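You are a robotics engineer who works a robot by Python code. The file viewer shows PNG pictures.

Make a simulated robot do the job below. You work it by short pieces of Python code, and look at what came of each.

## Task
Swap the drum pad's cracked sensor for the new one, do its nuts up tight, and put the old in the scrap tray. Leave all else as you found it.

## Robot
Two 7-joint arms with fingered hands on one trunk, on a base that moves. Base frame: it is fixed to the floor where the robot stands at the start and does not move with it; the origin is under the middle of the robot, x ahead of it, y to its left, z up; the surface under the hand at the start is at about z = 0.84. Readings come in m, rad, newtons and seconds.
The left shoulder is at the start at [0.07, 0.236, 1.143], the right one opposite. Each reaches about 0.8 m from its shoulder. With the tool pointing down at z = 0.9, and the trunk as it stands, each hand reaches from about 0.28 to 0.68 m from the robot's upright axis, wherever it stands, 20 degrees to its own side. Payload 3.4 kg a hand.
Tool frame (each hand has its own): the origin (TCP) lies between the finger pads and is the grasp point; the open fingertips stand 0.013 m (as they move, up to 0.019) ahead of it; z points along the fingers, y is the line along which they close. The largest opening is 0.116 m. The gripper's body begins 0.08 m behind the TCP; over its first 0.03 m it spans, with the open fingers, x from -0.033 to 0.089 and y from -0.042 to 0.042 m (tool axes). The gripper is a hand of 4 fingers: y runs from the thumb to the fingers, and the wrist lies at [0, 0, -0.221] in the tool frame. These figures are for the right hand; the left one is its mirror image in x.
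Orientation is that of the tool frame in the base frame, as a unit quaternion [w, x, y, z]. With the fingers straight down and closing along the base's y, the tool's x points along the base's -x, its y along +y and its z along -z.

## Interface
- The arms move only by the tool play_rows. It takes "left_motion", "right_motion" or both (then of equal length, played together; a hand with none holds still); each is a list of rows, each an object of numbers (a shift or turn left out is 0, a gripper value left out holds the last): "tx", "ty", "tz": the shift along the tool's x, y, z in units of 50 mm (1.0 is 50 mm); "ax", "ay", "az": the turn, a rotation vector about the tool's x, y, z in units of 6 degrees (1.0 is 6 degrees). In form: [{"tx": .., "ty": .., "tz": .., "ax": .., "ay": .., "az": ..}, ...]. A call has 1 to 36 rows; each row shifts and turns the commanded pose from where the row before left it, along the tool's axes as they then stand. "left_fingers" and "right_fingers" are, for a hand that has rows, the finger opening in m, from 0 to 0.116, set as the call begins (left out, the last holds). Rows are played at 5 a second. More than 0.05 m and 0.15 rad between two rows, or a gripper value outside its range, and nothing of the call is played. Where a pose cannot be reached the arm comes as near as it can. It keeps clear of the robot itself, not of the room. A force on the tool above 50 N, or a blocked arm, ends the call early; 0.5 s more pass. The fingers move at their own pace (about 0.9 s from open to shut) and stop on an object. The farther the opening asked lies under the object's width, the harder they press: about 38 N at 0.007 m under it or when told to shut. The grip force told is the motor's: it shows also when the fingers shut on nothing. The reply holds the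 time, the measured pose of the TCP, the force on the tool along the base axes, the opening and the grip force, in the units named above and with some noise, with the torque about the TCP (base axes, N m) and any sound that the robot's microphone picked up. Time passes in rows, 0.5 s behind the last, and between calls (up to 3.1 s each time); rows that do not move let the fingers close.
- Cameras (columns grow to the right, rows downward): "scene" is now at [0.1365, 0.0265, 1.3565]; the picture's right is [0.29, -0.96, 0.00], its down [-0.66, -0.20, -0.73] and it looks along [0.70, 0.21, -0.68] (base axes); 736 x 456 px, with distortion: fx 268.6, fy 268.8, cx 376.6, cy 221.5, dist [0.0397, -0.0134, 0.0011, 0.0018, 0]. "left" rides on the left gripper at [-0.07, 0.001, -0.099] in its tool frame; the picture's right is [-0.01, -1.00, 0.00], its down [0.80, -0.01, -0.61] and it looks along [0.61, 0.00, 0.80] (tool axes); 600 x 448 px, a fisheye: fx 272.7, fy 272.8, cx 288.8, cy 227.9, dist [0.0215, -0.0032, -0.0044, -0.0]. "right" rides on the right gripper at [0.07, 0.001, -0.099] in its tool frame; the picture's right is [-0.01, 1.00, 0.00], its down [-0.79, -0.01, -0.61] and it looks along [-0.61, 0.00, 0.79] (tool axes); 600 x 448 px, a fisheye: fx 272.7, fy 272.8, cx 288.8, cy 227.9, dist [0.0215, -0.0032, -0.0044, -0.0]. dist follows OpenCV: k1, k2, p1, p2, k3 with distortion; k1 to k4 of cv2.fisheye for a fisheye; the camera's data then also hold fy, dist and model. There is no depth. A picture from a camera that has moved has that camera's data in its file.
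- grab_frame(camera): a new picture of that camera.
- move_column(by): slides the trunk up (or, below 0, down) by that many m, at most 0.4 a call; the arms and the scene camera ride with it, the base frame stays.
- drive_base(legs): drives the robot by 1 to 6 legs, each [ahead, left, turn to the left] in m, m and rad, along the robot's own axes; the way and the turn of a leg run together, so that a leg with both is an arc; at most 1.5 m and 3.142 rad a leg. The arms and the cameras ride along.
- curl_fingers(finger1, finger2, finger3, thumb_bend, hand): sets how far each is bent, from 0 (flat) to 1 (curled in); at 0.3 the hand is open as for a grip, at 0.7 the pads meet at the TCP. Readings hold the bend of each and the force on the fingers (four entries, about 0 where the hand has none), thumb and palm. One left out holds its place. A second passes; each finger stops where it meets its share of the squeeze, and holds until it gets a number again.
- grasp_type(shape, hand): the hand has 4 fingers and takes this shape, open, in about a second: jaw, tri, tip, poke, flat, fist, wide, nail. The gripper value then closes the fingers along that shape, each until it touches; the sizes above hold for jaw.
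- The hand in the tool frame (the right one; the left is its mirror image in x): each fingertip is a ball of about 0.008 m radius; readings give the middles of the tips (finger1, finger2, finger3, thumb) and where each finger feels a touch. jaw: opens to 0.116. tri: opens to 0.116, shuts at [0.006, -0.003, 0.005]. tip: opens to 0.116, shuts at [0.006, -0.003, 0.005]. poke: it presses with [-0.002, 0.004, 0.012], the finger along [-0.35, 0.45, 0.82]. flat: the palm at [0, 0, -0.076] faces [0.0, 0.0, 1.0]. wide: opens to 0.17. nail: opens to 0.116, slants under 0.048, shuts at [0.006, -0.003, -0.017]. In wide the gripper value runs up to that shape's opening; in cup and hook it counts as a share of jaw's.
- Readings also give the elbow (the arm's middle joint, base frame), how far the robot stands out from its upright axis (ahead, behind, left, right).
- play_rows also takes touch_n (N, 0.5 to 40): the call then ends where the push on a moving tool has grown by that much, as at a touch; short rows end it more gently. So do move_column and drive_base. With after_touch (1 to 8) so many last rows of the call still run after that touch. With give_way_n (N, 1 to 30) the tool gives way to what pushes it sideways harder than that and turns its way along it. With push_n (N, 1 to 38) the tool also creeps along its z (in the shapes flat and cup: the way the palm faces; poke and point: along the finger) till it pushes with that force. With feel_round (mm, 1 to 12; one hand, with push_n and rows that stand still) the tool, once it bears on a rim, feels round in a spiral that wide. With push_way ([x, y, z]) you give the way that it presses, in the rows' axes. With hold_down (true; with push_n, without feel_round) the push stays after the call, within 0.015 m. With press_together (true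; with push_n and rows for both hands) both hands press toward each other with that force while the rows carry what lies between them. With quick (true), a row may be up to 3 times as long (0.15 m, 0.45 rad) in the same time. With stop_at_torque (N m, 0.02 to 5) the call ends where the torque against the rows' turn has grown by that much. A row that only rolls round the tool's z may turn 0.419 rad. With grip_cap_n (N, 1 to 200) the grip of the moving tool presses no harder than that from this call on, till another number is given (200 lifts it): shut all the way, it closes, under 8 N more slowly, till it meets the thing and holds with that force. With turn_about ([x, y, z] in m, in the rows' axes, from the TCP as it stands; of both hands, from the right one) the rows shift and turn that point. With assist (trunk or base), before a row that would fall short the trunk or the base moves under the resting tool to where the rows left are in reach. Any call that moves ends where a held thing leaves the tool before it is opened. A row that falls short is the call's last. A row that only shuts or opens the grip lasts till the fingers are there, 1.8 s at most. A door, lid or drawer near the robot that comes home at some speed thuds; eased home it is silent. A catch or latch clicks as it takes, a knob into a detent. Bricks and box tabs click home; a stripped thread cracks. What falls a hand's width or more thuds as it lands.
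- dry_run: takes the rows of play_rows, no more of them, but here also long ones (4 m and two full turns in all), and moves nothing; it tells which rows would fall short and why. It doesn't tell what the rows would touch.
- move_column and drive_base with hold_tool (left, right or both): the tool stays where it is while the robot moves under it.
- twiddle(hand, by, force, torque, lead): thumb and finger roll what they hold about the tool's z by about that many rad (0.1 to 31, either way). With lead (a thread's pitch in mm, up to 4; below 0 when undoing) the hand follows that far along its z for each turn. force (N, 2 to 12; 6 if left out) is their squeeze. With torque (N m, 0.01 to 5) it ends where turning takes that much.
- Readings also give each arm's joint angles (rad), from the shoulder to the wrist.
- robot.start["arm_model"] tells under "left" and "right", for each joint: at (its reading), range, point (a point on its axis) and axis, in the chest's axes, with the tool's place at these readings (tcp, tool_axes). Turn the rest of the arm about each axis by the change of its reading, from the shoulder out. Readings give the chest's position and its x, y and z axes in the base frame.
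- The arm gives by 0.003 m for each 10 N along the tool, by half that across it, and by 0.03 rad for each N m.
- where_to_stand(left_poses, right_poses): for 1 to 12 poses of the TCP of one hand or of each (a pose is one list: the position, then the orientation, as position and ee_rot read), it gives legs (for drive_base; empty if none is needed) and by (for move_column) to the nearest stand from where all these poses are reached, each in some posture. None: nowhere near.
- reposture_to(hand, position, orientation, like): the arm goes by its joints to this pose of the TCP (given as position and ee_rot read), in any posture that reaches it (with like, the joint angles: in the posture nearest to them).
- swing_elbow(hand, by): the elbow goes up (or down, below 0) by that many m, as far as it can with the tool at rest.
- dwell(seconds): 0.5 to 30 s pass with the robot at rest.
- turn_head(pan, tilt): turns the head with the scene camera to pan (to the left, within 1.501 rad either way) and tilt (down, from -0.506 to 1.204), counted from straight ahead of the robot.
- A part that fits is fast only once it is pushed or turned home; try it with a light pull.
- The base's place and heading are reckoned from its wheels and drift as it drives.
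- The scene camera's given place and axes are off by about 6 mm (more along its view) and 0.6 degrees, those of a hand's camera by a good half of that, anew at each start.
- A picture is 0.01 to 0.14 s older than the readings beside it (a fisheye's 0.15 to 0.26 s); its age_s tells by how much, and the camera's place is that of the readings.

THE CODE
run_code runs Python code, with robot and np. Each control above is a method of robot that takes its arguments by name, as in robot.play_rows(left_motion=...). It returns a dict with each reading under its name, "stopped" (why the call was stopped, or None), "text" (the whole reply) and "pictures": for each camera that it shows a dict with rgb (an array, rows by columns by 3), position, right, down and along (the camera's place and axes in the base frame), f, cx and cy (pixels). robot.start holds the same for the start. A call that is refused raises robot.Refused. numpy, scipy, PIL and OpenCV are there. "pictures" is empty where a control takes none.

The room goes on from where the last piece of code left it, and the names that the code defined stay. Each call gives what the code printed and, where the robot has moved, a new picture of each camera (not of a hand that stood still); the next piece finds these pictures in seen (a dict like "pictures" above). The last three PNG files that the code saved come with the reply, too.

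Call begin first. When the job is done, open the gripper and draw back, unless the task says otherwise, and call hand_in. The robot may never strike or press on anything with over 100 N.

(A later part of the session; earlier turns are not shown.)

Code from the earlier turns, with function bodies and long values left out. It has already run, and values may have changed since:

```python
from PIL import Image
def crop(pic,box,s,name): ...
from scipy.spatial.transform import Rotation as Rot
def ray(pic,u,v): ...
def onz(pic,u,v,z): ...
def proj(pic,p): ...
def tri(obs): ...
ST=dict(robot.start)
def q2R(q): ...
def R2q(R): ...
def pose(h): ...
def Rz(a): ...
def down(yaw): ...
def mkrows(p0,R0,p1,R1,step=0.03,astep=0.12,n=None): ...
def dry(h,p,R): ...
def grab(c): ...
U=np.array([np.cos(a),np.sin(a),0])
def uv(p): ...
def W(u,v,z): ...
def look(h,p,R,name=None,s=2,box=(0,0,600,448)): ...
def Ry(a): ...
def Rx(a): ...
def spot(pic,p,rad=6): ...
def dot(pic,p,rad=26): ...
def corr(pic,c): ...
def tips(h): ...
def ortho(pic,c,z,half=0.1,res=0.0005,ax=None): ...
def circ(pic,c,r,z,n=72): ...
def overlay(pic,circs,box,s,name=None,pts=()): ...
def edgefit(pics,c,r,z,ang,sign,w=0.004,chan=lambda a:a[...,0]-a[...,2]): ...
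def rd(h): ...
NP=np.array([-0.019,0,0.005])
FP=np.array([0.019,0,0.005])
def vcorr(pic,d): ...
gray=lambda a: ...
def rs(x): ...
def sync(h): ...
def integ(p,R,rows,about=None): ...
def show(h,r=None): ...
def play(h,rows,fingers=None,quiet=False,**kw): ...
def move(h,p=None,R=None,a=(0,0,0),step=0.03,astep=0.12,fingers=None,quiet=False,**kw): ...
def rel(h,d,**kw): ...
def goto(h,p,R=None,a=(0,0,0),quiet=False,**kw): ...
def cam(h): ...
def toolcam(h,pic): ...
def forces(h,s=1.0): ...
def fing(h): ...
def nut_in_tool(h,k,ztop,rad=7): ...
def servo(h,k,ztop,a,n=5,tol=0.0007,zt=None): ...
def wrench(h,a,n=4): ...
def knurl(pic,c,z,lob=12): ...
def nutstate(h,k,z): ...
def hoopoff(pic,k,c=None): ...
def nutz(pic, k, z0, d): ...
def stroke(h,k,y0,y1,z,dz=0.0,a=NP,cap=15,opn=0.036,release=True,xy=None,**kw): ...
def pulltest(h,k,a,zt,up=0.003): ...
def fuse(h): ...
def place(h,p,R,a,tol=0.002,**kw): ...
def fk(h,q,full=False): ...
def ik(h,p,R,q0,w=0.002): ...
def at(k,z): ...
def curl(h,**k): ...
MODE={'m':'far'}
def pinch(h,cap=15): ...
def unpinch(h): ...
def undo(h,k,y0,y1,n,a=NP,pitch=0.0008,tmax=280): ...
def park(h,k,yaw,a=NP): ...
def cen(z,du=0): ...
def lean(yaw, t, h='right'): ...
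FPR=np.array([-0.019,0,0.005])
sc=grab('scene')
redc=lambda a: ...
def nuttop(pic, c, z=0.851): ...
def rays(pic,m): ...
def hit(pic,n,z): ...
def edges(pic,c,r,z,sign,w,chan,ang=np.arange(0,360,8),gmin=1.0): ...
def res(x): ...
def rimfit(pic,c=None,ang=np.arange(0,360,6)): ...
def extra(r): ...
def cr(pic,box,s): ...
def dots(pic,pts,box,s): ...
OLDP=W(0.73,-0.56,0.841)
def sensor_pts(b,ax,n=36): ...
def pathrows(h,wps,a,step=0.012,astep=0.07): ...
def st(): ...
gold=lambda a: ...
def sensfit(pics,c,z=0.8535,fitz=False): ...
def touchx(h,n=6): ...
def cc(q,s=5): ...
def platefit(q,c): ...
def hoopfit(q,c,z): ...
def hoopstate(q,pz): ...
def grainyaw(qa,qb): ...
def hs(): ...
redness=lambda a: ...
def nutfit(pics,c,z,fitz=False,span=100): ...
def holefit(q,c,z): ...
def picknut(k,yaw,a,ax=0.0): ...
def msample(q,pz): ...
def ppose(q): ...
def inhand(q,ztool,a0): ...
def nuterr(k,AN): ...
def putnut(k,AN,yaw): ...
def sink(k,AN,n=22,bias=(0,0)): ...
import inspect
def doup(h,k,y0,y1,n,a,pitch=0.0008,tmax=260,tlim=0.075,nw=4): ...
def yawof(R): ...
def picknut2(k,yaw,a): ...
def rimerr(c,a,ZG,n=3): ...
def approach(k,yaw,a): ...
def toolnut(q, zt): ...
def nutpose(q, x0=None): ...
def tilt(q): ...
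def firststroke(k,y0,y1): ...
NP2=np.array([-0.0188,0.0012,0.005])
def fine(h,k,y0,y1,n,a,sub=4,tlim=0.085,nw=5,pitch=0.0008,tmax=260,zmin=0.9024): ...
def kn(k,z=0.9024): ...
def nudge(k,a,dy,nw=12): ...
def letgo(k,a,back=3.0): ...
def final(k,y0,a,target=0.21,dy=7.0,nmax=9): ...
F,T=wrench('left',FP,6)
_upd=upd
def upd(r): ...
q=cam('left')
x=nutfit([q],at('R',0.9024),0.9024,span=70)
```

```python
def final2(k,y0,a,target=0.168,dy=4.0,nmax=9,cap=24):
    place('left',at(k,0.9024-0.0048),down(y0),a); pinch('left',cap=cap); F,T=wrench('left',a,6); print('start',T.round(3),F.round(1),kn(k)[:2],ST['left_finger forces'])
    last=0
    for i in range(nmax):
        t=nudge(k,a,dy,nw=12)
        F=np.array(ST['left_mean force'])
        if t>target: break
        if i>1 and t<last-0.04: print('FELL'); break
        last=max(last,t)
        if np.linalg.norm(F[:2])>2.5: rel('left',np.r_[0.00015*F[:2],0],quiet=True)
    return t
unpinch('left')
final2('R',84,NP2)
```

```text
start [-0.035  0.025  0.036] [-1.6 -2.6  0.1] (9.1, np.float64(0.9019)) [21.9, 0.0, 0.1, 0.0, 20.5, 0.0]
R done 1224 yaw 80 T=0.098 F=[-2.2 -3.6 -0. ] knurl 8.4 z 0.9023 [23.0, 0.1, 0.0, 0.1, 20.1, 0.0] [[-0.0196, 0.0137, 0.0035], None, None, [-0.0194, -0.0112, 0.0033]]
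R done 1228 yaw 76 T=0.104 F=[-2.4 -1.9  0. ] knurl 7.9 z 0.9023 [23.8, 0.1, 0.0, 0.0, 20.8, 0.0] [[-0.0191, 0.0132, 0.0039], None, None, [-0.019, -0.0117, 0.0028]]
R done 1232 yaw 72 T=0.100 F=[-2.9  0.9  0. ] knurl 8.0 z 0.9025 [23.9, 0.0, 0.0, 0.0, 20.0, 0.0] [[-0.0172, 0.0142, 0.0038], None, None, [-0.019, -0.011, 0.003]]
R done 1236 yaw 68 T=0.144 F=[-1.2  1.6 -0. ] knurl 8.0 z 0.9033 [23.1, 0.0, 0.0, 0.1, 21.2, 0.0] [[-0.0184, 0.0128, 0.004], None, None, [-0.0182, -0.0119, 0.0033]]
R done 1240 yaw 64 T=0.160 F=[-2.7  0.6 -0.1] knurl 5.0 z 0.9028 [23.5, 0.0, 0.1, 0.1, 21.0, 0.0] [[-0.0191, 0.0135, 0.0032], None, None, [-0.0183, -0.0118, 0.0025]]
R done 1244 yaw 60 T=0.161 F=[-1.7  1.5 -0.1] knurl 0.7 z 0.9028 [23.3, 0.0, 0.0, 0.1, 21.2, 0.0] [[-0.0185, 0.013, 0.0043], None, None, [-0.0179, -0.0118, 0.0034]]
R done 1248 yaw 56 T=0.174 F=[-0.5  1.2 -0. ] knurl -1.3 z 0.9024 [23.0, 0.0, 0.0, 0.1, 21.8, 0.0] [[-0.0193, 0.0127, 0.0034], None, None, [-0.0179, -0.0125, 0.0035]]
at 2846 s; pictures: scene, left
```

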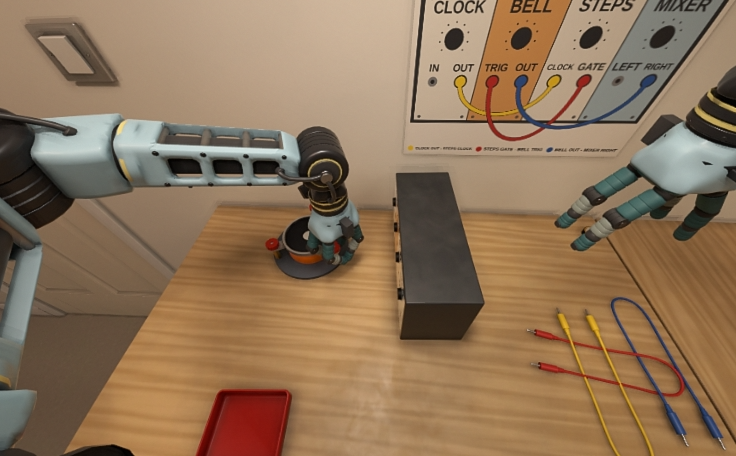

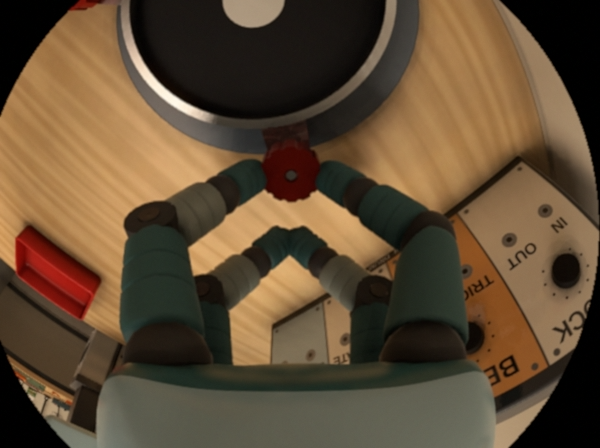

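```python
letgo('R',NP2,back=6); print(kn('R')[:2])
rel('left',[0,0,0.02],step=0.005,quiet=True); rel('left',[0,0,0.025],step=0.012,quiet=True)
goto('left',[0.58,0.20,0.95],down(10),a=NP,step=0.02,quiet=True)
goto('left',at('L',0.945),down(-22),a=NP,step=0.02,quiet=True)
goto('left',at('L',0.915),a=NP,step=0.01,quiet=True)
q=cam('left'); x=nutfit([q],at('L',0.9024),0.9024,span=70); print(x,at('L',0))
assert np.linalg.norm(x[:2]-at('L',0)[:2])<0.003
final2('L',-22,NP,nmax=10)
```

```text
(-0.8, np.float64(0.9022))
[0.59641621 0.25703937 0.90240001 0.01255249] [0.59645196 0.25643024 0.        ]
start [0.026 0.008 0.056] [-0.   0.1  0. ] (11.9, np.float64(0.903)) [21.9, 0.0, 0.0, 0.1, 21.8, 0.0]
L done 1220 yaw -26 T=0.118 F=[ 0.7 -0.6  0. ] knurl 10.9 z 0.9038 [23.0, 0.0, 0.0, 0.0, 23.1, 0.0] [[-0.019, 0.0141, 0.0035], None, None, [-0.0181, -0.0117, 0.0032]]
L done 1224 yaw -30 T=0.144 F=[ 1.1  0.4 -0.1] knurl 7.4 z 0.9035 [22.6, 0.0, 0.1, 0.0, 21.8, 0.0] [[-0.0191, 0.013, 0.0041], None, None, [-0.0175, -0.0117, 0.0033]]
L done 1228 yaw -34 T=0.152 F=[ 1.8 -0.4  0.1] knurl 3.8 z 0.9034 [22.3, 0.0, 0.0, 0.0, 22.0, 0.0] [[-0.0191, 0.0125, 0.0041], None, None, [-0.0176, -0.0127, 0.003]]
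L done 1232 yaw -38 T=0.173 F=[-0.9  1.5  0.7] knurl -0.2 z 0.903 [23.1, 0.0, 0.0, 0.0, 22.2, 0.0] [[-0.0198, 0.0133, 0.0047], None, None, [-0.0185, -0.0118, 0.0045]]
at 2894 s; pictures: scene, left
```

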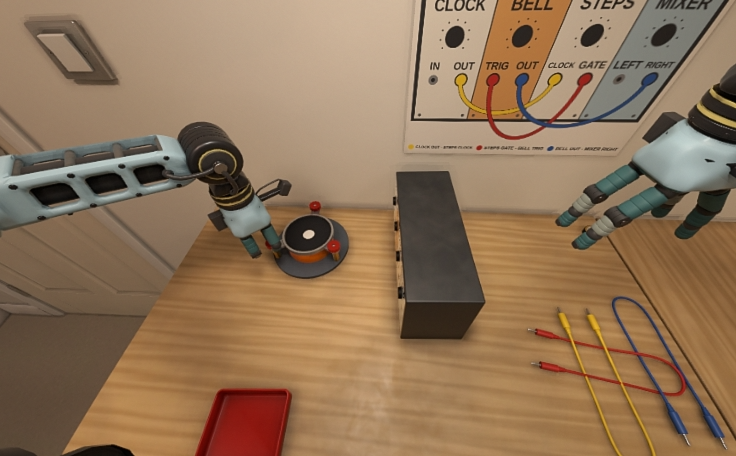

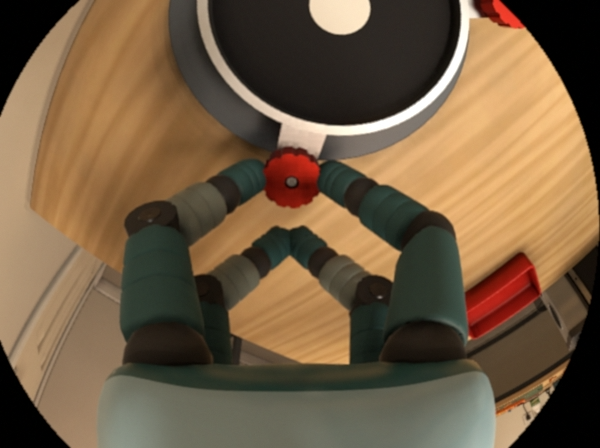

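```python
for i in range(9):
    t=nudge('L',NP,-4.0,nw=10)
    if i>2 and kn('L')[0]>5: break
```

```text
L done 1228 yaw -34 T=0.106 F=[ 1.6 -1.2 -0.1] knurl -0.6 z 0.9029 [22.0, 0.1, 0.0, 0.0, 22.2, 0.0] [[-0.019, 0.0127, 0.0045], None, None, [-0.0181, -0.0116, 0.0042]]
L done 1224 yaw -30 T=-0.023 F=[ 0.7 -2.4 -2.9] knurl 0.5 z 0.9029 [20.3, 0.0, 0.0, 0.1, 22.1, 0.1] [[-0.0195, 0.0127, 0.0036], None, None, [-0.0184, -0.0123, 0.0032]]
L done 1220 yaw -26 T=-0.102 F=[ 2.2 -1.3 -1. ] knurl 2.2 z 0.904 [21.2, 0.0, 0.0, 0.1, 21.3, 0.1] [[-0.0181, 0.0128, 0.0036], None, None, [-0.0178, -0.012, 0.0037]]
L done 1216 yaw -22 T=-0.136 F=[ 2.5  1.  -0. ] knurl 5.2 z 0.9035 [22.7, 0.0, 0.0, 0.0, 21.0, 0.0] [[-0.0178, 0.0134, 0.0031], None, None, [-0.0181, -0.0124, 0.0038]]
at 2920 s; pictures: scene, left
```

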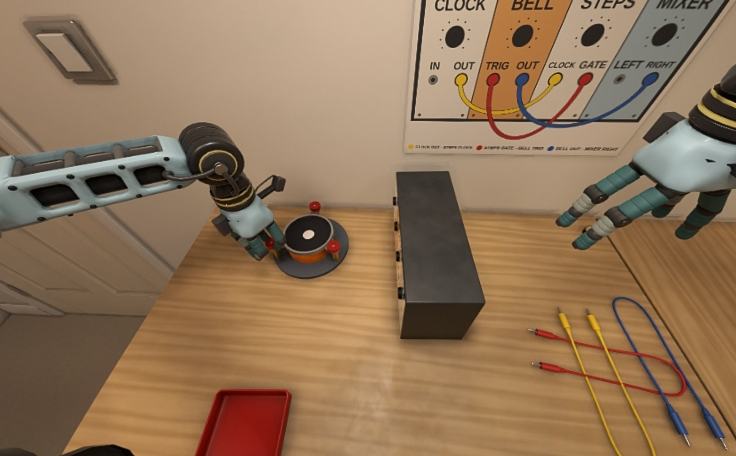

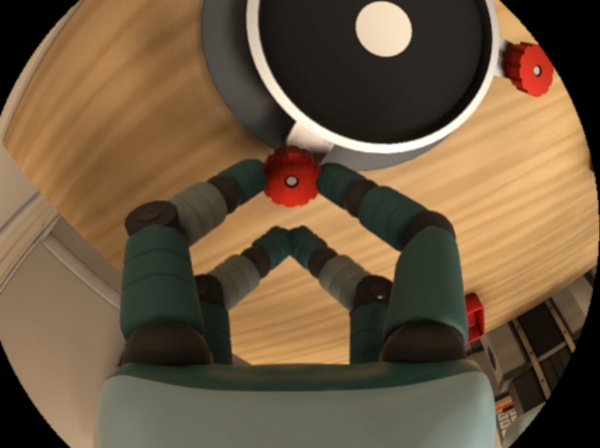

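```python
for i in range(8):
    t=nudge('L',NP,4.0,nw=10)
    if i>2 and kn('L')[0]<-2.0: break
letgo('L',NP,back=5); print(kn('L')[:2])
rel('left',[0,0,0.02],step=0.005,quiet=True); rel('left',[0,0,0.04],step=0.012,quiet=True)
goto('left',[0.54,0.25,0.99],down(-20),step=0.02,quiet=True)
q=cam('left')
Image.fromarray(q['rgb'][0:200,150:450]).resize((1200,800),Image.BICUBIC).save('a.png')
```

```text
L done 1220 yaw -26 T=-0.030 F=[-0.1  0.7 -0. ] knurl 4.8 z 0.9036 [22.2, 0.1, 0.0, 0.0, 21.9, 0.0] [[-0.0198, 0.0128, 0.0033], None, None, [-0.0191, -0.0116, 0.0029]]
L done 1224 yaw -30 T=0.055 F=[ 0.7  2.3 -0. ] knurl 3.4 z 0.9034 [23.6, 0.0, 0.1, 0.0, 21.1, 0.0] [[-0.019, 0.0128, 0.0035], None, None, [-0.0183, -0.0123, 0.0026]]
L done 1228 yaw -34 T=0.155 F=[ 1.4 -0.6 -1.2] knurl 2.3 z 0.9026 [23.4, 0.0, 0.1, 0.1, 23.1, 0.0] [[-0.0191, 0.0126, 0.0045], None, None, [-0.0186, -0.0117, 0.0029]]
L done 1232 yaw -38 T=0.179 F=[-0.2 -0.7 -0.1] knurl -2.3 z 0.9027 [22.5, 0.1, 0.1, 0.0, 23.2, 0.1] [[-0.019, 0.0124, 0.0039], None, None, [-0.0182, -0.0119, 0.0037]]
(-0.5, np.float64(0.903))
at 2953 s; pictures: scene, left, a.png
```

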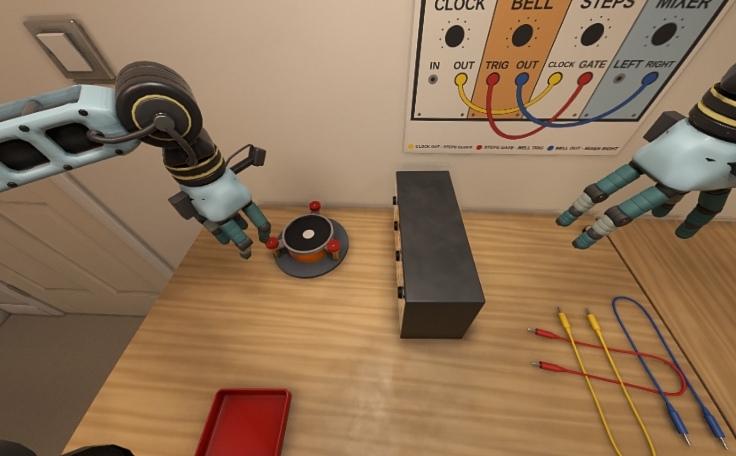

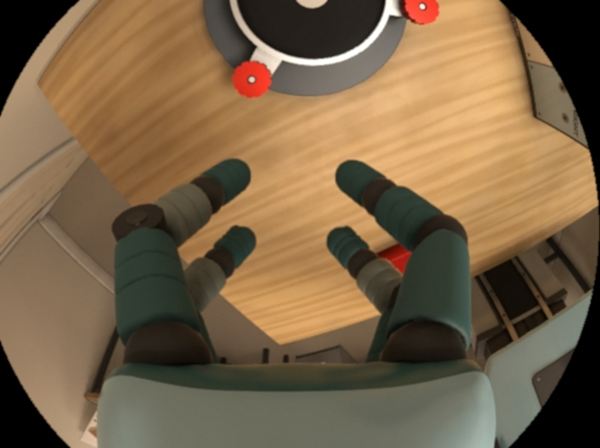

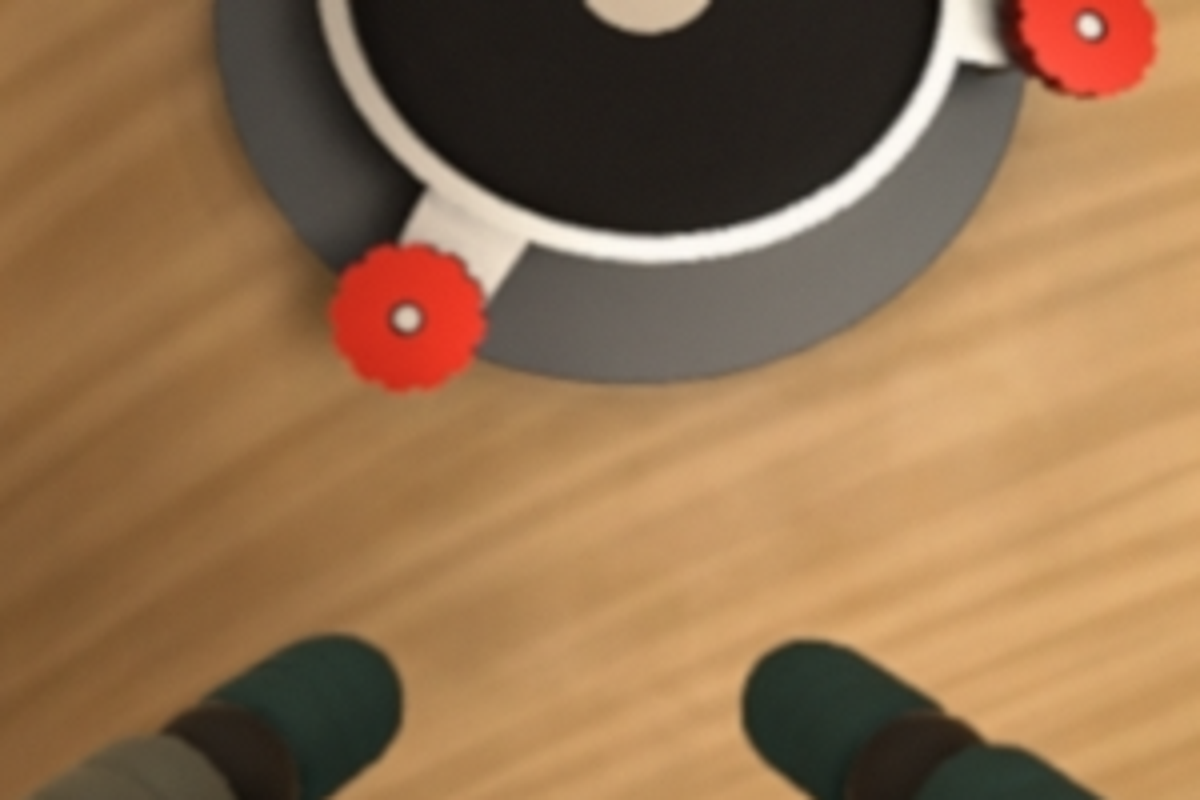

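```python
goto('left',[0.55,0.30,1.06],down(0),step=0.025,quiet=True)
r=upd(robot.grasp_type(shape='jaw',hand='left'))
sync('right')
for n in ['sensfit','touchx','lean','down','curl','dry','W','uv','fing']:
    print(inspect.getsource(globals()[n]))
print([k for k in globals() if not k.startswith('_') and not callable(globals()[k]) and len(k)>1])
show('right'); print(uv(pose('right')[0]),W(0.73,-0.56,0.84))
```

```text
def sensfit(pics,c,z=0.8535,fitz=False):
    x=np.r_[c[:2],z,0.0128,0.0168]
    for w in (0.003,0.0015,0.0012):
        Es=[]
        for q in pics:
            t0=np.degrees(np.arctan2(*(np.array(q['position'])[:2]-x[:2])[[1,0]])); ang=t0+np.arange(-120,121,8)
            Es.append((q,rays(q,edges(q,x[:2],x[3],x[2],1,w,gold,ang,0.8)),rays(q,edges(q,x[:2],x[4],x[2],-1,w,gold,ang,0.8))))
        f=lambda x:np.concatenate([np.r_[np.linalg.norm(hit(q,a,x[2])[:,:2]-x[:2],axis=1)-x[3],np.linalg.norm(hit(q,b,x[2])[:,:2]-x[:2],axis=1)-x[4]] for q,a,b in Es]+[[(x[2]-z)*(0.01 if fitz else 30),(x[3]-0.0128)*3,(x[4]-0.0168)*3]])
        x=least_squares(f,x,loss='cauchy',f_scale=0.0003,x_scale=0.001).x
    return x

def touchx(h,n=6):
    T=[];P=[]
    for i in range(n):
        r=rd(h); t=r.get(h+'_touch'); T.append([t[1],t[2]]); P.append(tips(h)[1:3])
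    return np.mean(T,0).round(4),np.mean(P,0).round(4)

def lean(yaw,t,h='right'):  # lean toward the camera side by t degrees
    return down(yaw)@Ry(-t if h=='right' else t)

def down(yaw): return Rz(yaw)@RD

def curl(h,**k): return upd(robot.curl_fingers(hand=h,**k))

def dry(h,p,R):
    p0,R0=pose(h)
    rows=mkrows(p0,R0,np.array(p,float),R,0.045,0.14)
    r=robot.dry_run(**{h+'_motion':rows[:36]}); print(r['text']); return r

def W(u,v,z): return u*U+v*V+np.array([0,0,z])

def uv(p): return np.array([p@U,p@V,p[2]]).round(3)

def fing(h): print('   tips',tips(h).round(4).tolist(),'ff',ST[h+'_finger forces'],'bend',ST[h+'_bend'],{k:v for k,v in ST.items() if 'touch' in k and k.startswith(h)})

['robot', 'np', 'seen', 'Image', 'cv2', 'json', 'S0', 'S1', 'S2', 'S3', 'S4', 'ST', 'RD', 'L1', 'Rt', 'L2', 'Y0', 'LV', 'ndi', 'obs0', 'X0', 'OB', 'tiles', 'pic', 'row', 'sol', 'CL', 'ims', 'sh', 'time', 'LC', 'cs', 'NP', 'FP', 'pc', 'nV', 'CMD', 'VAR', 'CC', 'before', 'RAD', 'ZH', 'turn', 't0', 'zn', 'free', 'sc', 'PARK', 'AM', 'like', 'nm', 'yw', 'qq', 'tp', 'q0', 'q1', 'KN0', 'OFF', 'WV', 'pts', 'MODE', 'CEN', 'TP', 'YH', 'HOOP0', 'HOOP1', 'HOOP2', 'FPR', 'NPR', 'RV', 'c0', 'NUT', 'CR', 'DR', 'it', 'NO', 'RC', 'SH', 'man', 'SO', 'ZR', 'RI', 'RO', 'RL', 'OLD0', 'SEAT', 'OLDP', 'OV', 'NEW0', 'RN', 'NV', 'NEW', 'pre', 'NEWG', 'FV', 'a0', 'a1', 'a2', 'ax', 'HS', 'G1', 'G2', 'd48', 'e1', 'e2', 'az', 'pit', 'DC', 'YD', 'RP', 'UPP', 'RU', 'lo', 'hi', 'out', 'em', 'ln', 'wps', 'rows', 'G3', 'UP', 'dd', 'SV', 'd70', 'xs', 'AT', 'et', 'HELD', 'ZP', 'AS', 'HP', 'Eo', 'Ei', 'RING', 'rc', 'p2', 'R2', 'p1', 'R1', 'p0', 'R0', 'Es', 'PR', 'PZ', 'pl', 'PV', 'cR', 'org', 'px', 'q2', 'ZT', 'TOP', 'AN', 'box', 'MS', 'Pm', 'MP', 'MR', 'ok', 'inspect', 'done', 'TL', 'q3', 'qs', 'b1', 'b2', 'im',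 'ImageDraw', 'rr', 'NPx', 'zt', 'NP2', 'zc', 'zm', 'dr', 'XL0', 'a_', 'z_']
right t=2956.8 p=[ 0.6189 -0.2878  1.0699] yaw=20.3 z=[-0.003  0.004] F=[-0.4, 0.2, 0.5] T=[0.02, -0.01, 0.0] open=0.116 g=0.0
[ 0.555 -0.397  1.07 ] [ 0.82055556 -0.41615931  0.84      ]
at 2957 s; pictures: scene, left
```

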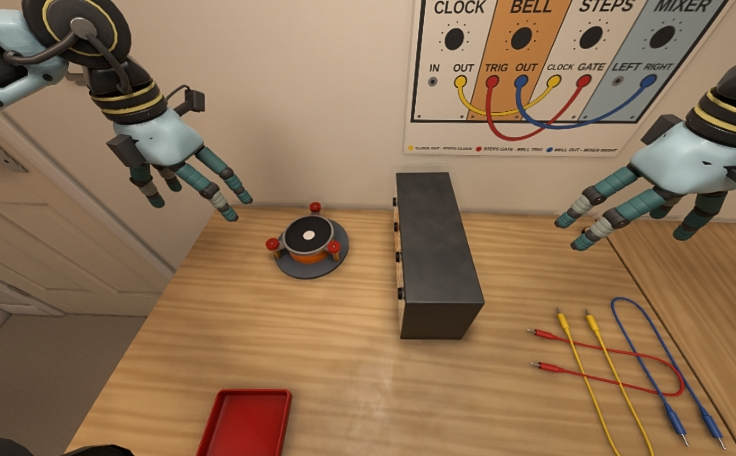

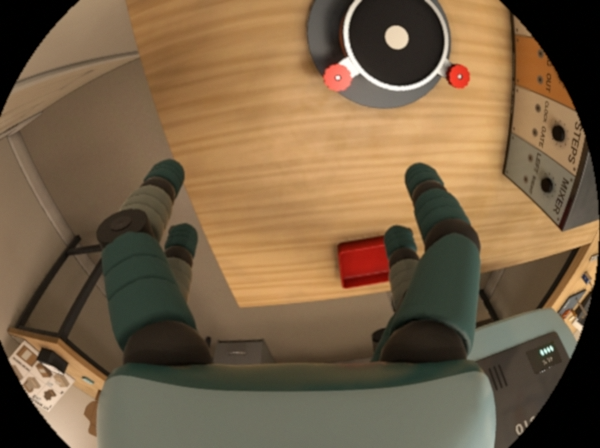

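```python
import linecache
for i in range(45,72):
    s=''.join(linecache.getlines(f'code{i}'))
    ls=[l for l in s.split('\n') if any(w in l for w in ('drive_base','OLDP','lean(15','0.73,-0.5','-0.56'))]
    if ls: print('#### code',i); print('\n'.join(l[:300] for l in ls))
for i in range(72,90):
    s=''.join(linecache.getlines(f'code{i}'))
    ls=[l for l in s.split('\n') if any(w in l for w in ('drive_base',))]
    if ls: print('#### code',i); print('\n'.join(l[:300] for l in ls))
print(OLDP,uv(np.r_[OLDP[:2],0]))
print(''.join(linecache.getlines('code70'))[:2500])
```

```text
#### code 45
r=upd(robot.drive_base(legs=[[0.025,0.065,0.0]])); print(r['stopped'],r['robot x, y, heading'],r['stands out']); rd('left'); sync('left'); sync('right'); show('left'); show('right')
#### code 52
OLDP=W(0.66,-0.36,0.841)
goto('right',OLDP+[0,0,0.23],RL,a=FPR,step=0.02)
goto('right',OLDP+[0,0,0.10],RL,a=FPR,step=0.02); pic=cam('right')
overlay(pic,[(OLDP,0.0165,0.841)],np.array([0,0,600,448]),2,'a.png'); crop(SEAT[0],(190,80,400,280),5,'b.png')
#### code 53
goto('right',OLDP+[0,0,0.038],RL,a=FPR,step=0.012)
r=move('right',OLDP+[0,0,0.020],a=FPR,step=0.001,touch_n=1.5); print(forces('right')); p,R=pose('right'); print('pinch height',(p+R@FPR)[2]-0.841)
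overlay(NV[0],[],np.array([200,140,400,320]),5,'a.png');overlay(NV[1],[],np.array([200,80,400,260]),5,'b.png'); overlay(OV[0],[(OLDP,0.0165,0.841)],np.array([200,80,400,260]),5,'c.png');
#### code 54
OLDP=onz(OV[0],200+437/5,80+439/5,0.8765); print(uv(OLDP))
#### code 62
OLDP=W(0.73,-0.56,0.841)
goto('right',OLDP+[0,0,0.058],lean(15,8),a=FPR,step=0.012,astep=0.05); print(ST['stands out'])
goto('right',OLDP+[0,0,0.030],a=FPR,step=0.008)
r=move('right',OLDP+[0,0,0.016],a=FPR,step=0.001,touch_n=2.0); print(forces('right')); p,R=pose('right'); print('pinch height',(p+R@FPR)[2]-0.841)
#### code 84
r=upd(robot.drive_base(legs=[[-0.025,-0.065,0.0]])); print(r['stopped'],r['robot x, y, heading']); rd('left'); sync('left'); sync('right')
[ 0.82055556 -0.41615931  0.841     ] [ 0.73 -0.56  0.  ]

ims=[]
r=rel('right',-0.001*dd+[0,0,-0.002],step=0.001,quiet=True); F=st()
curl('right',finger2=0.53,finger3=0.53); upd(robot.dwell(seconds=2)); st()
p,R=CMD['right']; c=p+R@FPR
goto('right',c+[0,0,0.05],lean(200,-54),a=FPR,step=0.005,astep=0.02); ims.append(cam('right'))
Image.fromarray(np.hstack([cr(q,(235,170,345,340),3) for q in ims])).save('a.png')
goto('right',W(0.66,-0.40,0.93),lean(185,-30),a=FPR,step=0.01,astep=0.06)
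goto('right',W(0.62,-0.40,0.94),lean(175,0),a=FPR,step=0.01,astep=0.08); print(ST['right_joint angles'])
at 2957 s; pictures: none, as the robot has not moved
```

```python
play('right',[{}],grip_cap_n=40,quiet=True)
for i in range(3): curl('right',finger1=0.02,thumb_bend=0.02,finger2=0.58,finger3=0.58)
fing('right')
RL=lean(15,8); SV=[]
goto('right',W(0.66,-0.52,0.99),RL,a=FPR,step=0.02); print(ST['stands out']); SV.append(cam('right'))
goto('right',W(0.70,-0.56,0.93),RL,a=FPR,step=0.015); print(ST['stands out'],ST['right_joint angles']); SV.append(cam('right'))
c=OLDP[:2]
for q in SV: print(proj(q,np.r_[c,0.8535]))
Image.fromarray(np.hstack([overlay(q,[],np.r_[proj(q,np.r_[c,0.8535])[0]-50,proj(q,np.r_[c,0.8535])[0]+50].round(),6) for q in SV])).save('a.png')
```

```text
tips [[0.0192, 0.0907, -0.0098], [-0.0195, 0.0276, 0.0053], [-0.019, -0.0265, 0.0045], [0.0195, -0.09, -0.0099]] ff [0.0, 0.0, 0.1, 0.0, 0.1, 0.1] bend [0.01, 0.57, 0.57, 0.09] {'right_touch': [None, [-0.0177, 0.0058, 0.0031], [-0.0182, -0.0058, 0.0045], None]}
at [ 0.745  -0.3897  0.9906] err [0.6 0.  0.6] right t=2964.7 p=[ 0.7261 -0.3947  0.9929] yaw=14.9 z=[0.136 0.038] F=[0.2, 0.1, -0.1] T=[0.0, -0.01, -0.01] open=0.1663 g=0.0
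[0.515, 0.263, 0.543, 0.562]
at [ 0.7918 -0.423   0.93  ] err [ 0.7 -1.3  0. ] right t=2968.2 p=[ 0.7729 -0.428   0.9323] yaw=14.9 z=[0.136 0.038] F=[-0.1, 0.6, -0.1] T=[-0.02, -0.01, 0.0] open=0.1663 g=0.2
[0.531, 0.263, 0.543, 0.571] [1.698, 1.328, -1.698, 1.506, -1.553, 1.428, 1.676]
[[245.5166099  186.52654172]]
[[287.18697919 193.53169768]]
at 2968 s; pictures: scene, right, a.png
```

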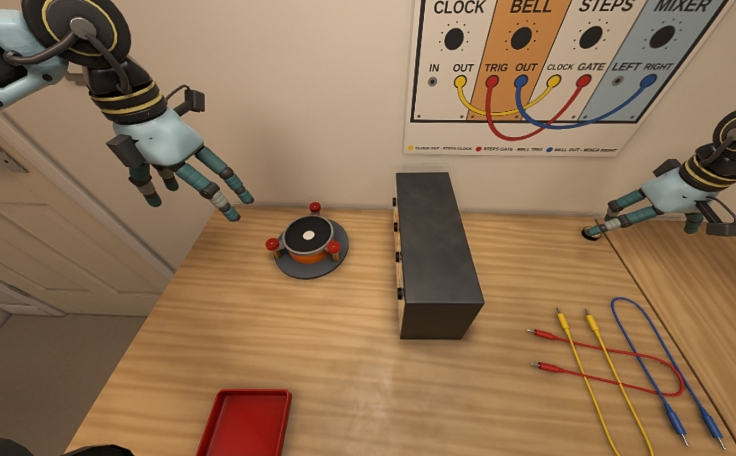

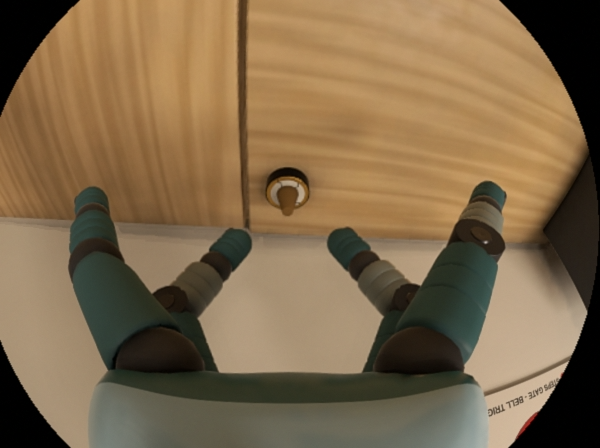

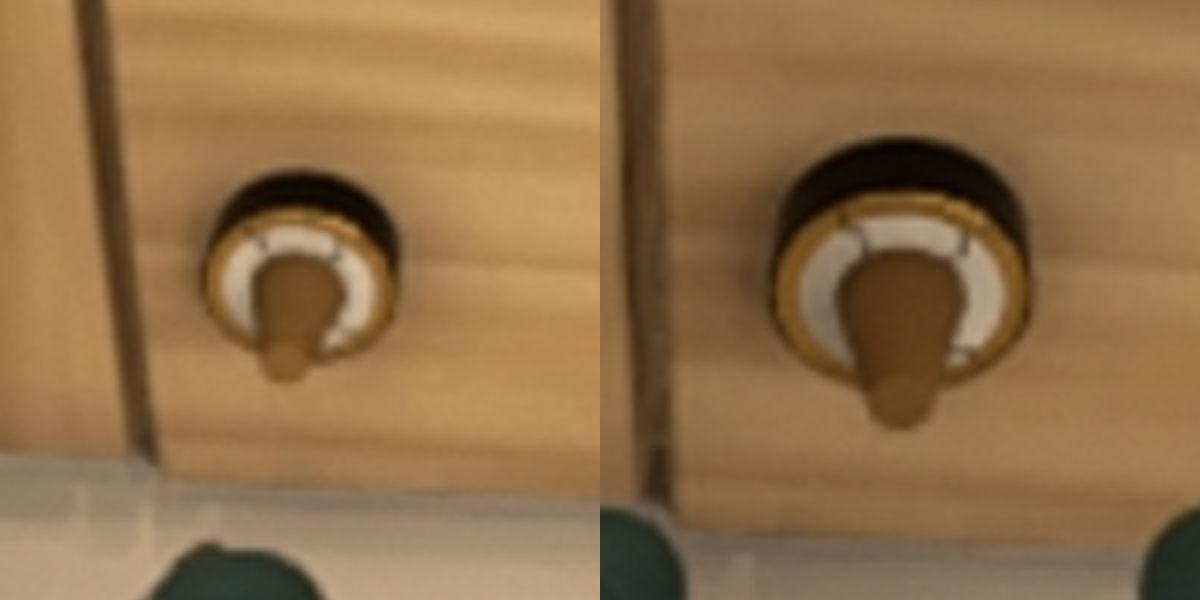

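```python
xs=sensfit(SV,c); print(xs.round(4),[sensfit([q],c).round(4) for q in SV]); c=xs[:2]
r=upd(robot.grasp_type(shape='jaw',hand='right')); play('right',[{}]*4,fingers=0.05,grip_cap_n=12,quiet=True); fing('right')
A0=np.array([0,0,0.005])
goto('right',np.r_[c,0.93]-0.02*U,down(10.6),a=A0,step=0.01); print(ST['stands out'])
goto('right',np.r_[c,0.895],a=A0,step=0.008); print(ST['stands out'],ST['right_joint angles'])
q=cam('right'); x=sensfit([q],c); print(x.round(4))
```

```text
[ 0.8196 -0.4162  0.8535  0.0134  0.0168] [array([ 0.8183, -0.4161,  0.8535,  0.0131,  0.0168]), array([ 0.8203, -0.4162,  0.8535,  0.0137,  0.0167])]
   tips [[0.0182, 0.0335, 0.005], [-0.0199, 0.0326, 0.0046], [-0.0198, -0.0338, 0.0052], [0.0192, -0.0336, 0.005]] ff [0.0, 0.0, 0.1, 0.0, 0.1, 0.1] bend [0.52, 0.53, 0.53, 0.53] {'right_touch': [None, [-0.0177, 0.0058, 0.0031], [-0.0182, -0.0058, 0.0045], None]}
at [ 0.7993 -0.4205  0.9303] err [-0.7 -0.6  0.3] right t=2972.9 p=[ 0.7993 -0.4205  0.9353] yaw=10.6 z=[-0.002 -0.004] F=[-0.5, -0.1, 0.1] T=[-0.01, -0.02, -0.04] open=0.0499 g=0.1
[0.567, 0.263, 0.543, 0.532]
at [ 0.8207 -0.4164  0.8952] err [ 1.1 -0.2  0.2] right t=2975.0 p=[ 0.8207 -0.4164  0.9002] yaw=10.7 z=[ 0.    -0.004] F=[-0.9, 0.2, 0.2] T=[-0.03, 0.0, -0.03] open=0.0499 g=0.0
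[0.587, 0.263, 0.544, 0.53] [1.607, 0.99, -1.723, 1.037, -1.492, 1.475, 1.614]
[ 0.8206 -0.4162  0.8535  0.0138  0.0166]
at 2975 s; pictures: scene, right
```

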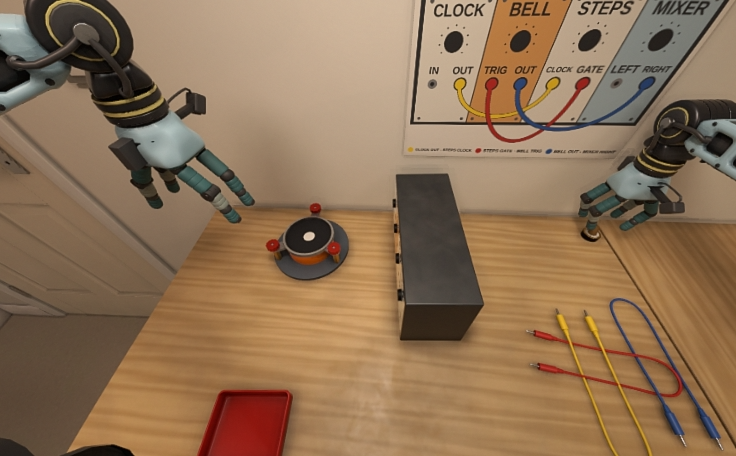

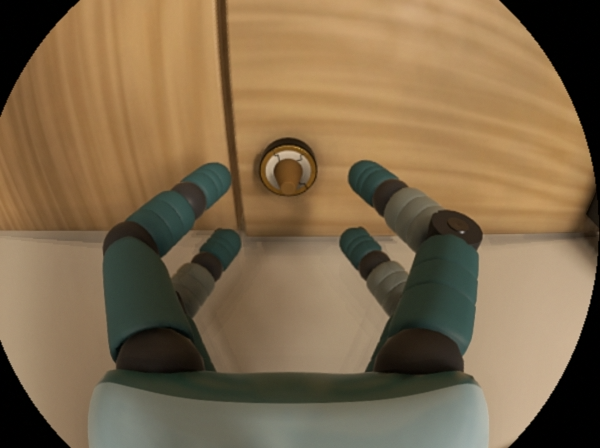

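```python
c=np.array([0.8204,-0.4162])
goto('right',np.r_[c,0.858],a=A0,step=0.008,quiet=True)
r=move('right',np.r_[c,0.846],a=A0,step=0.001,touch_n=1.5,quiet=True); F=forces('right',0.5); p,R=pose('right'); print(F,(p+R@A0).round(4))
rel('right',[0,0,0.0008 if F[2]>0.8 else 0.0003],quiet=True); F=forces('right',0.5); p,R=pose('right'); print(F,(p+R@A0).round(4))
ims=[cam('right')]; x=sensfit(ims,c); print(x.round(4),(R.T@(x[:3]-p)).round(4))
assert np.linalg.norm((R.T@(x[:3]-p))[:2])<0.004
play('right',[{}]*6,fingers=0.0,grip_cap_n=12,quiet=True); rd('right'); fing('right'); print(ST['right_mean force'],ST['right_opening']); ims.append(cam('right'))
rel('right',[0,0,0.006],step=0.002,quiet=True); rd('right'); fing('right'); print(ST['right_mean force']); ims.append(cam('right'))
Image.fromarray(np.hstack([cr(q,(230,140,350,280),4) for q in ims])).save('a.png')
```

```text
right t=2979.9 p=[ 0.8216 -0.4172  0.8529] yaw=10.7 z=[ 0.    -0.002] F=[0.2, -0.7, -0.4] T=[0.01, 0.0, 0.0] open=0.0499 g=0.1
[ 0.3  -0.03  0.47] [ 0.8216 -0.4173  0.8479]
[-0.01  0.01 -0.13] [ 0.8216 -0.4173  0.848 ]
[ 0.8191 -0.4159  0.8535  0.0139  0.0168] [ 0.0022  0.0018 -0.0005]
   tips [[0.0189, 0.0073, 0.0017], [-0.0185, 0.009, 0.003], [-0.02, -0.0146, 0.0008], [0.02, -0.0145, 0.0042]] ff [7.6, 16.2, 3.4, 0.0, 14.5, 0.1] bend [0.71, 0.7, 0.66, 0.65] {'right_touch': [[0.0155, 0.0065, 0.0053], [-0.0139, 0.0059, 0.0029], [-0.0157, -0.012, 0.0009], [0.0152, -0.0122, 0.0038]]}
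[-0.16, -0.08, -0.02] 0.0158
   tips [[0.0189, 0.0073, 0.0017], [-0.0185, 0.009, 0.003], [-0.02, -0.0146, 0.0008], [0.02, -0.0145, 0.0042]] ff [7.6, 16.2, 3.4, 0.0, 14.5, 0.1] bend [0.71, 0.7, 0.66, 0.65] {'right_touch': [[0.0146, 0.0059, 0.0052], [-0.0137, 0.0064, 0.003], [-0.0145, -0.0114, 0.0003], [0.0145, -0.0117, 0.0039]]}
[0.1, 0.22, -0.05]
at 2987 s; pictures: scene, right, a.png
```

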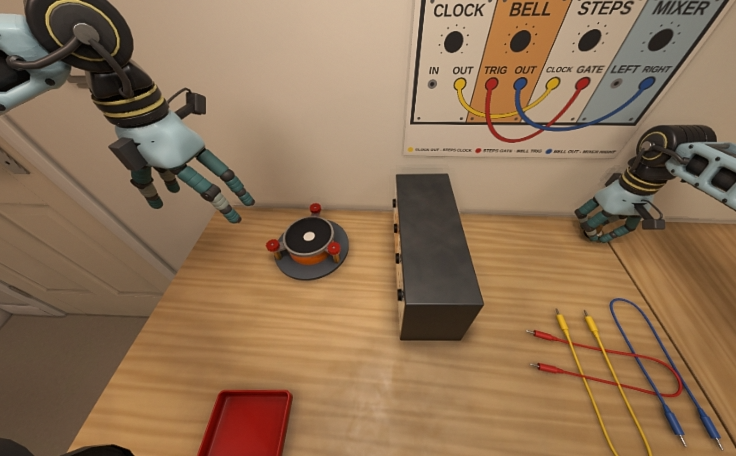

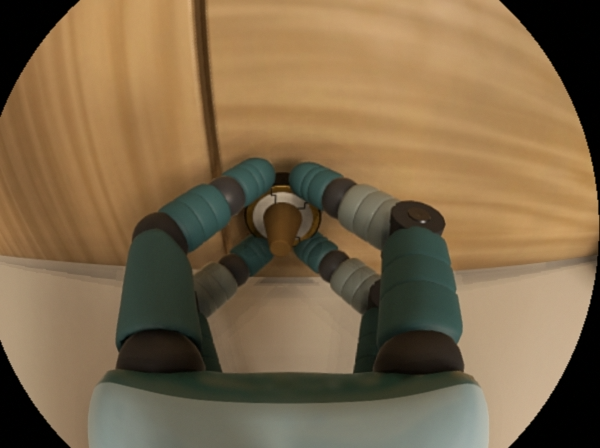

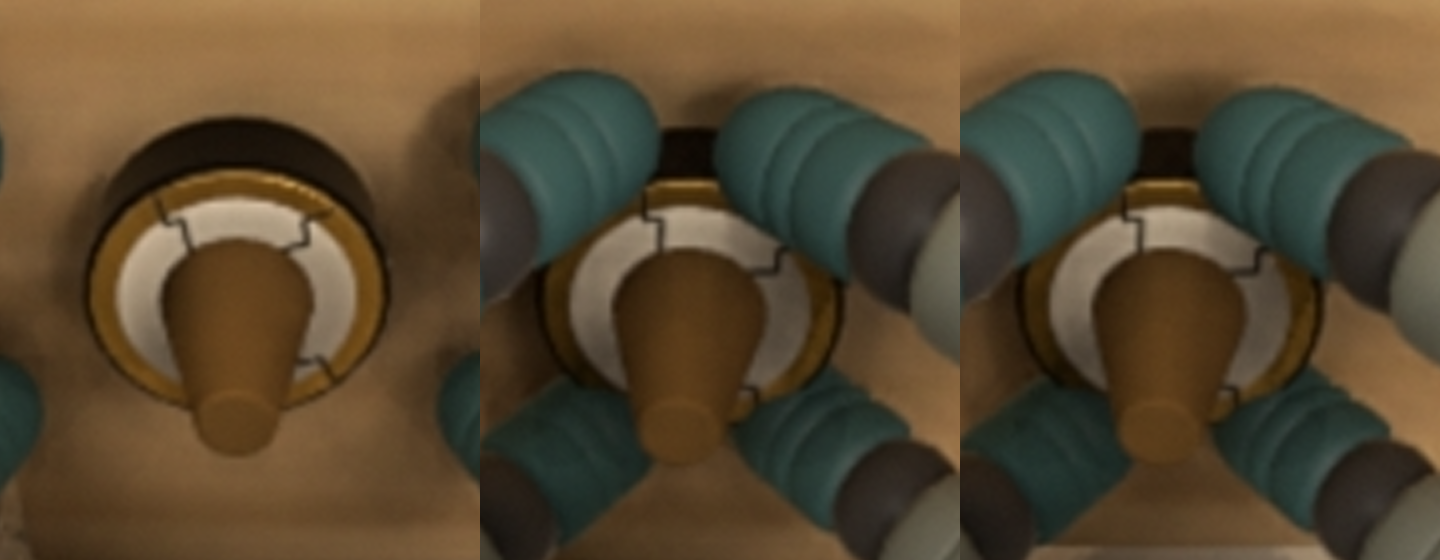

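```python
for i in range(3):
    play('right',[dict(ty=0.25),dict(ty=-0.25),dict(az=0.8),dict(az=-0.8),dict(tz=-0.25),dict(tz=0.25),dict(tx=0.25),dict(tx=-0.25)],quiet=True)
forces('right',2.0); fing('right'); ims.append(cam('right'))
Image.fromarray(np.hstack([cr(q,(230,140,350,280),4) for q in ims[-2:]])).save('a.png')
def P7(p,R): 
    qx=Rot.from_matrix(R).as_quat(); return [float(v) for v in p]+[float(qx[3]),float(qx[0]),float(qx[1]),float(qx[2])]
for yw in (10.6,55,100.6):
    r=robot.where_to_stand(right_poses=[P7(W(0.34,0.10,0.86),down(yw)),P7(W(0.34,0.10,0.95),down(yw))]); print(yw,r['text'][:300])
sc=cam('scene')
for px in ((221,389),(291,389),(283,455),(198,455)): print(uv(onz(sc,*px,0.856)))
```

```text
tips [[0.0189, 0.0073, 0.0017], [-0.0185, 0.009, 0.003], [-0.02, -0.0146, 0.0008], [0.0201, -0.0127, 0.0042]] ff [7.6, 16.0, 4.2, 0.0, 14.8, 0.0] bend [0.71, 0.7, 0.66, 0.65] {'right_touch': [[0.0143, 0.006, 0.0056], [-0.0129, 0.0058, 0.0033], [-0.0146, -0.0114, 0.0006], [0.0153, -0.011, 0.0046]]}
10.6 legs: [[-0.075, 0.075, 0.0]]
by: 0.0
55 legs: [[-0.075, 0.075, 0.0]]
by: 0.0
100.6 legs: [[0.0, 0.0, 0.262]]
by: 0.0
Traceback (most recent call last):
  File "code138", line 9, in <module>
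    sc=cam('scene')
  File "code18", line 55, in cam
    def cam(h): return corr(grab(h),CC[h])
                                    ~~^^^
KeyError: 'scene'
at 2995 s; pictures: scene, a.png
```

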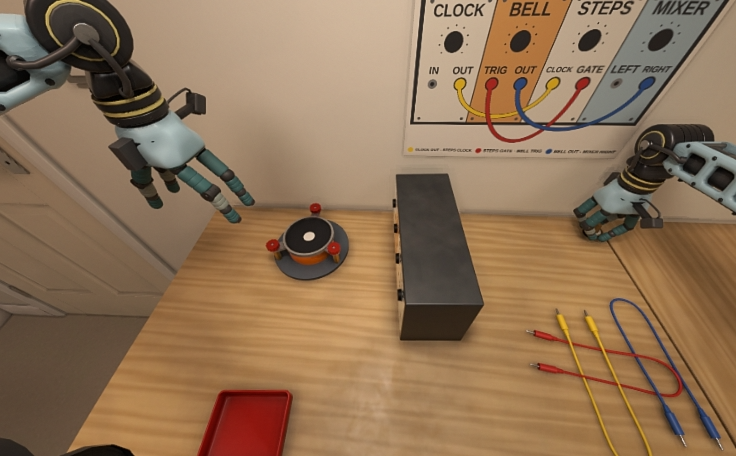

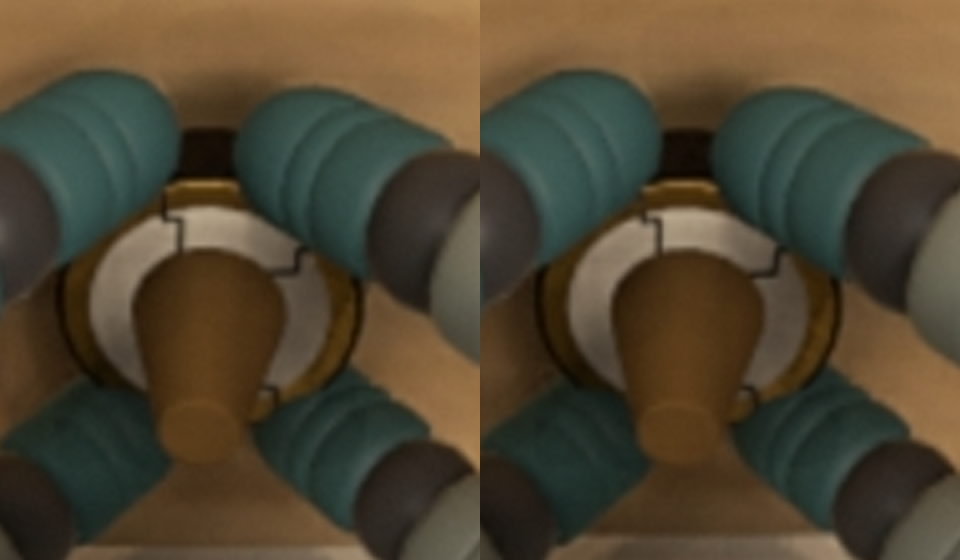

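```python
goto('right',np.r_[c,0.905],a=A0,step=0.01,quiet=True)
goto('right',W(0.58,-0.46,0.905),a=A0,step=0.015); print(ST['right_finger forces'])
goto('left',W(0.60,0.29,1.10),down(10),step=0.02,quiet=True); print(ST['stands out'])
r=upd(robot.drive_base(legs=[[-0.17,0.09,0.0]])); print(r['stopped'],r['robot x, y, heading']); rd('right'); sync('left'); sync('right')
print(uv(pose('right')[0]),ST['right_finger forces'],ST['right_joint angles'])
r=upd(robot.turn_head(pan=0.1,tilt=0.9))
```

```text
at [ 0.6544 -0.3459  0.9045] err [-0.3 -0.4 -0.5] right t=3003.3 p=[ 0.6544 -0.3459  0.9095] yaw=10.6 z=[-0.     0.002] F=[-0.4, 0.4, -1.0] T=[0.01, 0.01, 0.01] open=0.0157 g=12.8
[7.4, 15.7, 5.2, 0.0, 15.1, 0.0]
[0.52, 0.263, 0.551, 0.569]
None [0.0106, -0.0054, 0.186]
[ 0.406 -0.367  0.909] [7.5, 15.7, 5.1, 0.0, 15.1, 0.0] [1.552, 1.463, -1.597, 2.042, -1.6, 1.536, 2.152]
at 3011 s; pictures: scene, right, left
```

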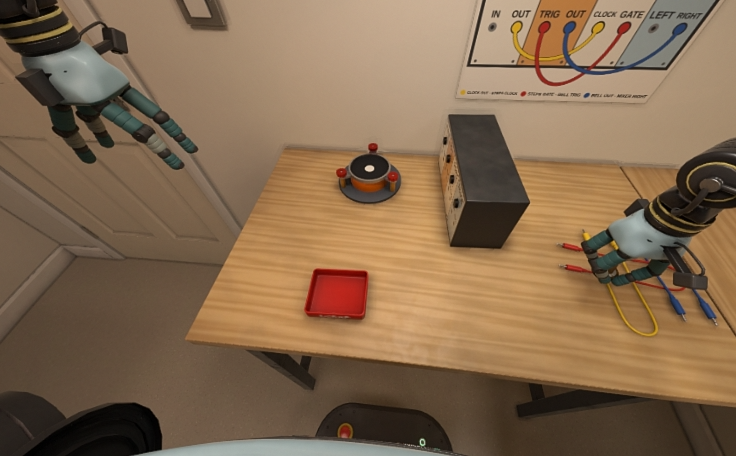

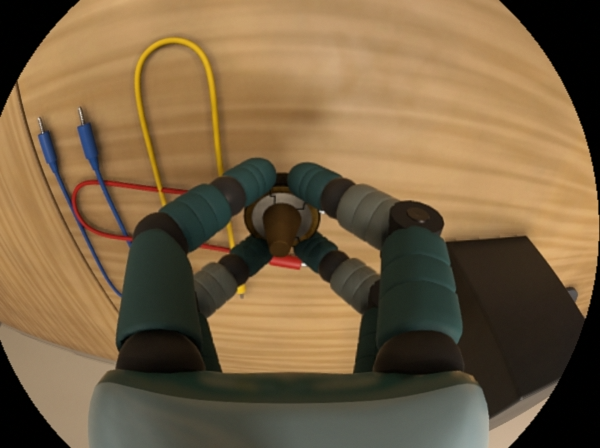

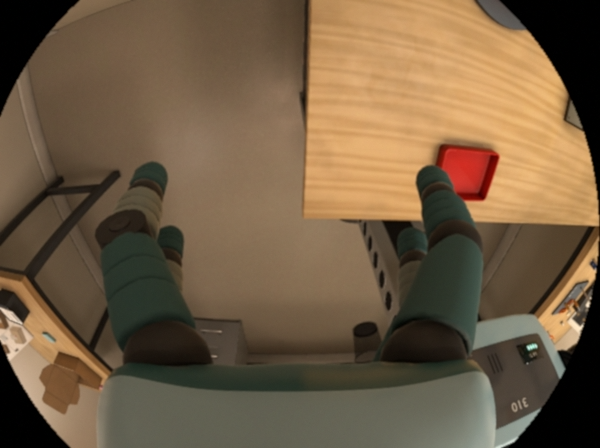

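```python
sc=grab('scene'); ql=cam('left')
crop(sc,(290,255,390,335),8,'a.png'); crop(ql,(420,130,520,210),8,'b.png')
for z in (0.856,0.866):
    print([uv(onz(sc,*px,z)).tolist() for px in ((313,268),(368,270),(367,315),(305,312))])
    print([uv(onz(ql,*px,z)).tolist() for px in ((441,144),(500,152),(486,200))])
dry('right',W(0.36,0.10,0.92),down(40));
```

```text
[[0.388, 0.162, 0.856], [0.394, 0.049, 0.856], [0.304, 0.04, 0.856], [0.298, 0.153, 0.856]]
[[0.383, 0.163, 0.856], [0.385, 0.042, 0.856], [0.292, 0.034, 0.856]]
[[0.382, 0.158, 0.866], [0.389, 0.048, 0.866], [0.301, 0.039, 0.866], [0.295, 0.15, 0.866]]
[[0.387, 0.169, 0.866], [0.388, 0.052, 0.866], [0.298, 0.044, 0.866]]
every row is in reach
right fingertips at the last pose, as now bent (base frame): [[0.316, 0.157, 0.917], [0.344, 0.183, 0.916], [0.359, 0.165, 0.918], [0.328, 0.141, 0.915]]
at 3011 s; pictures: scene, a.png, b.png
```

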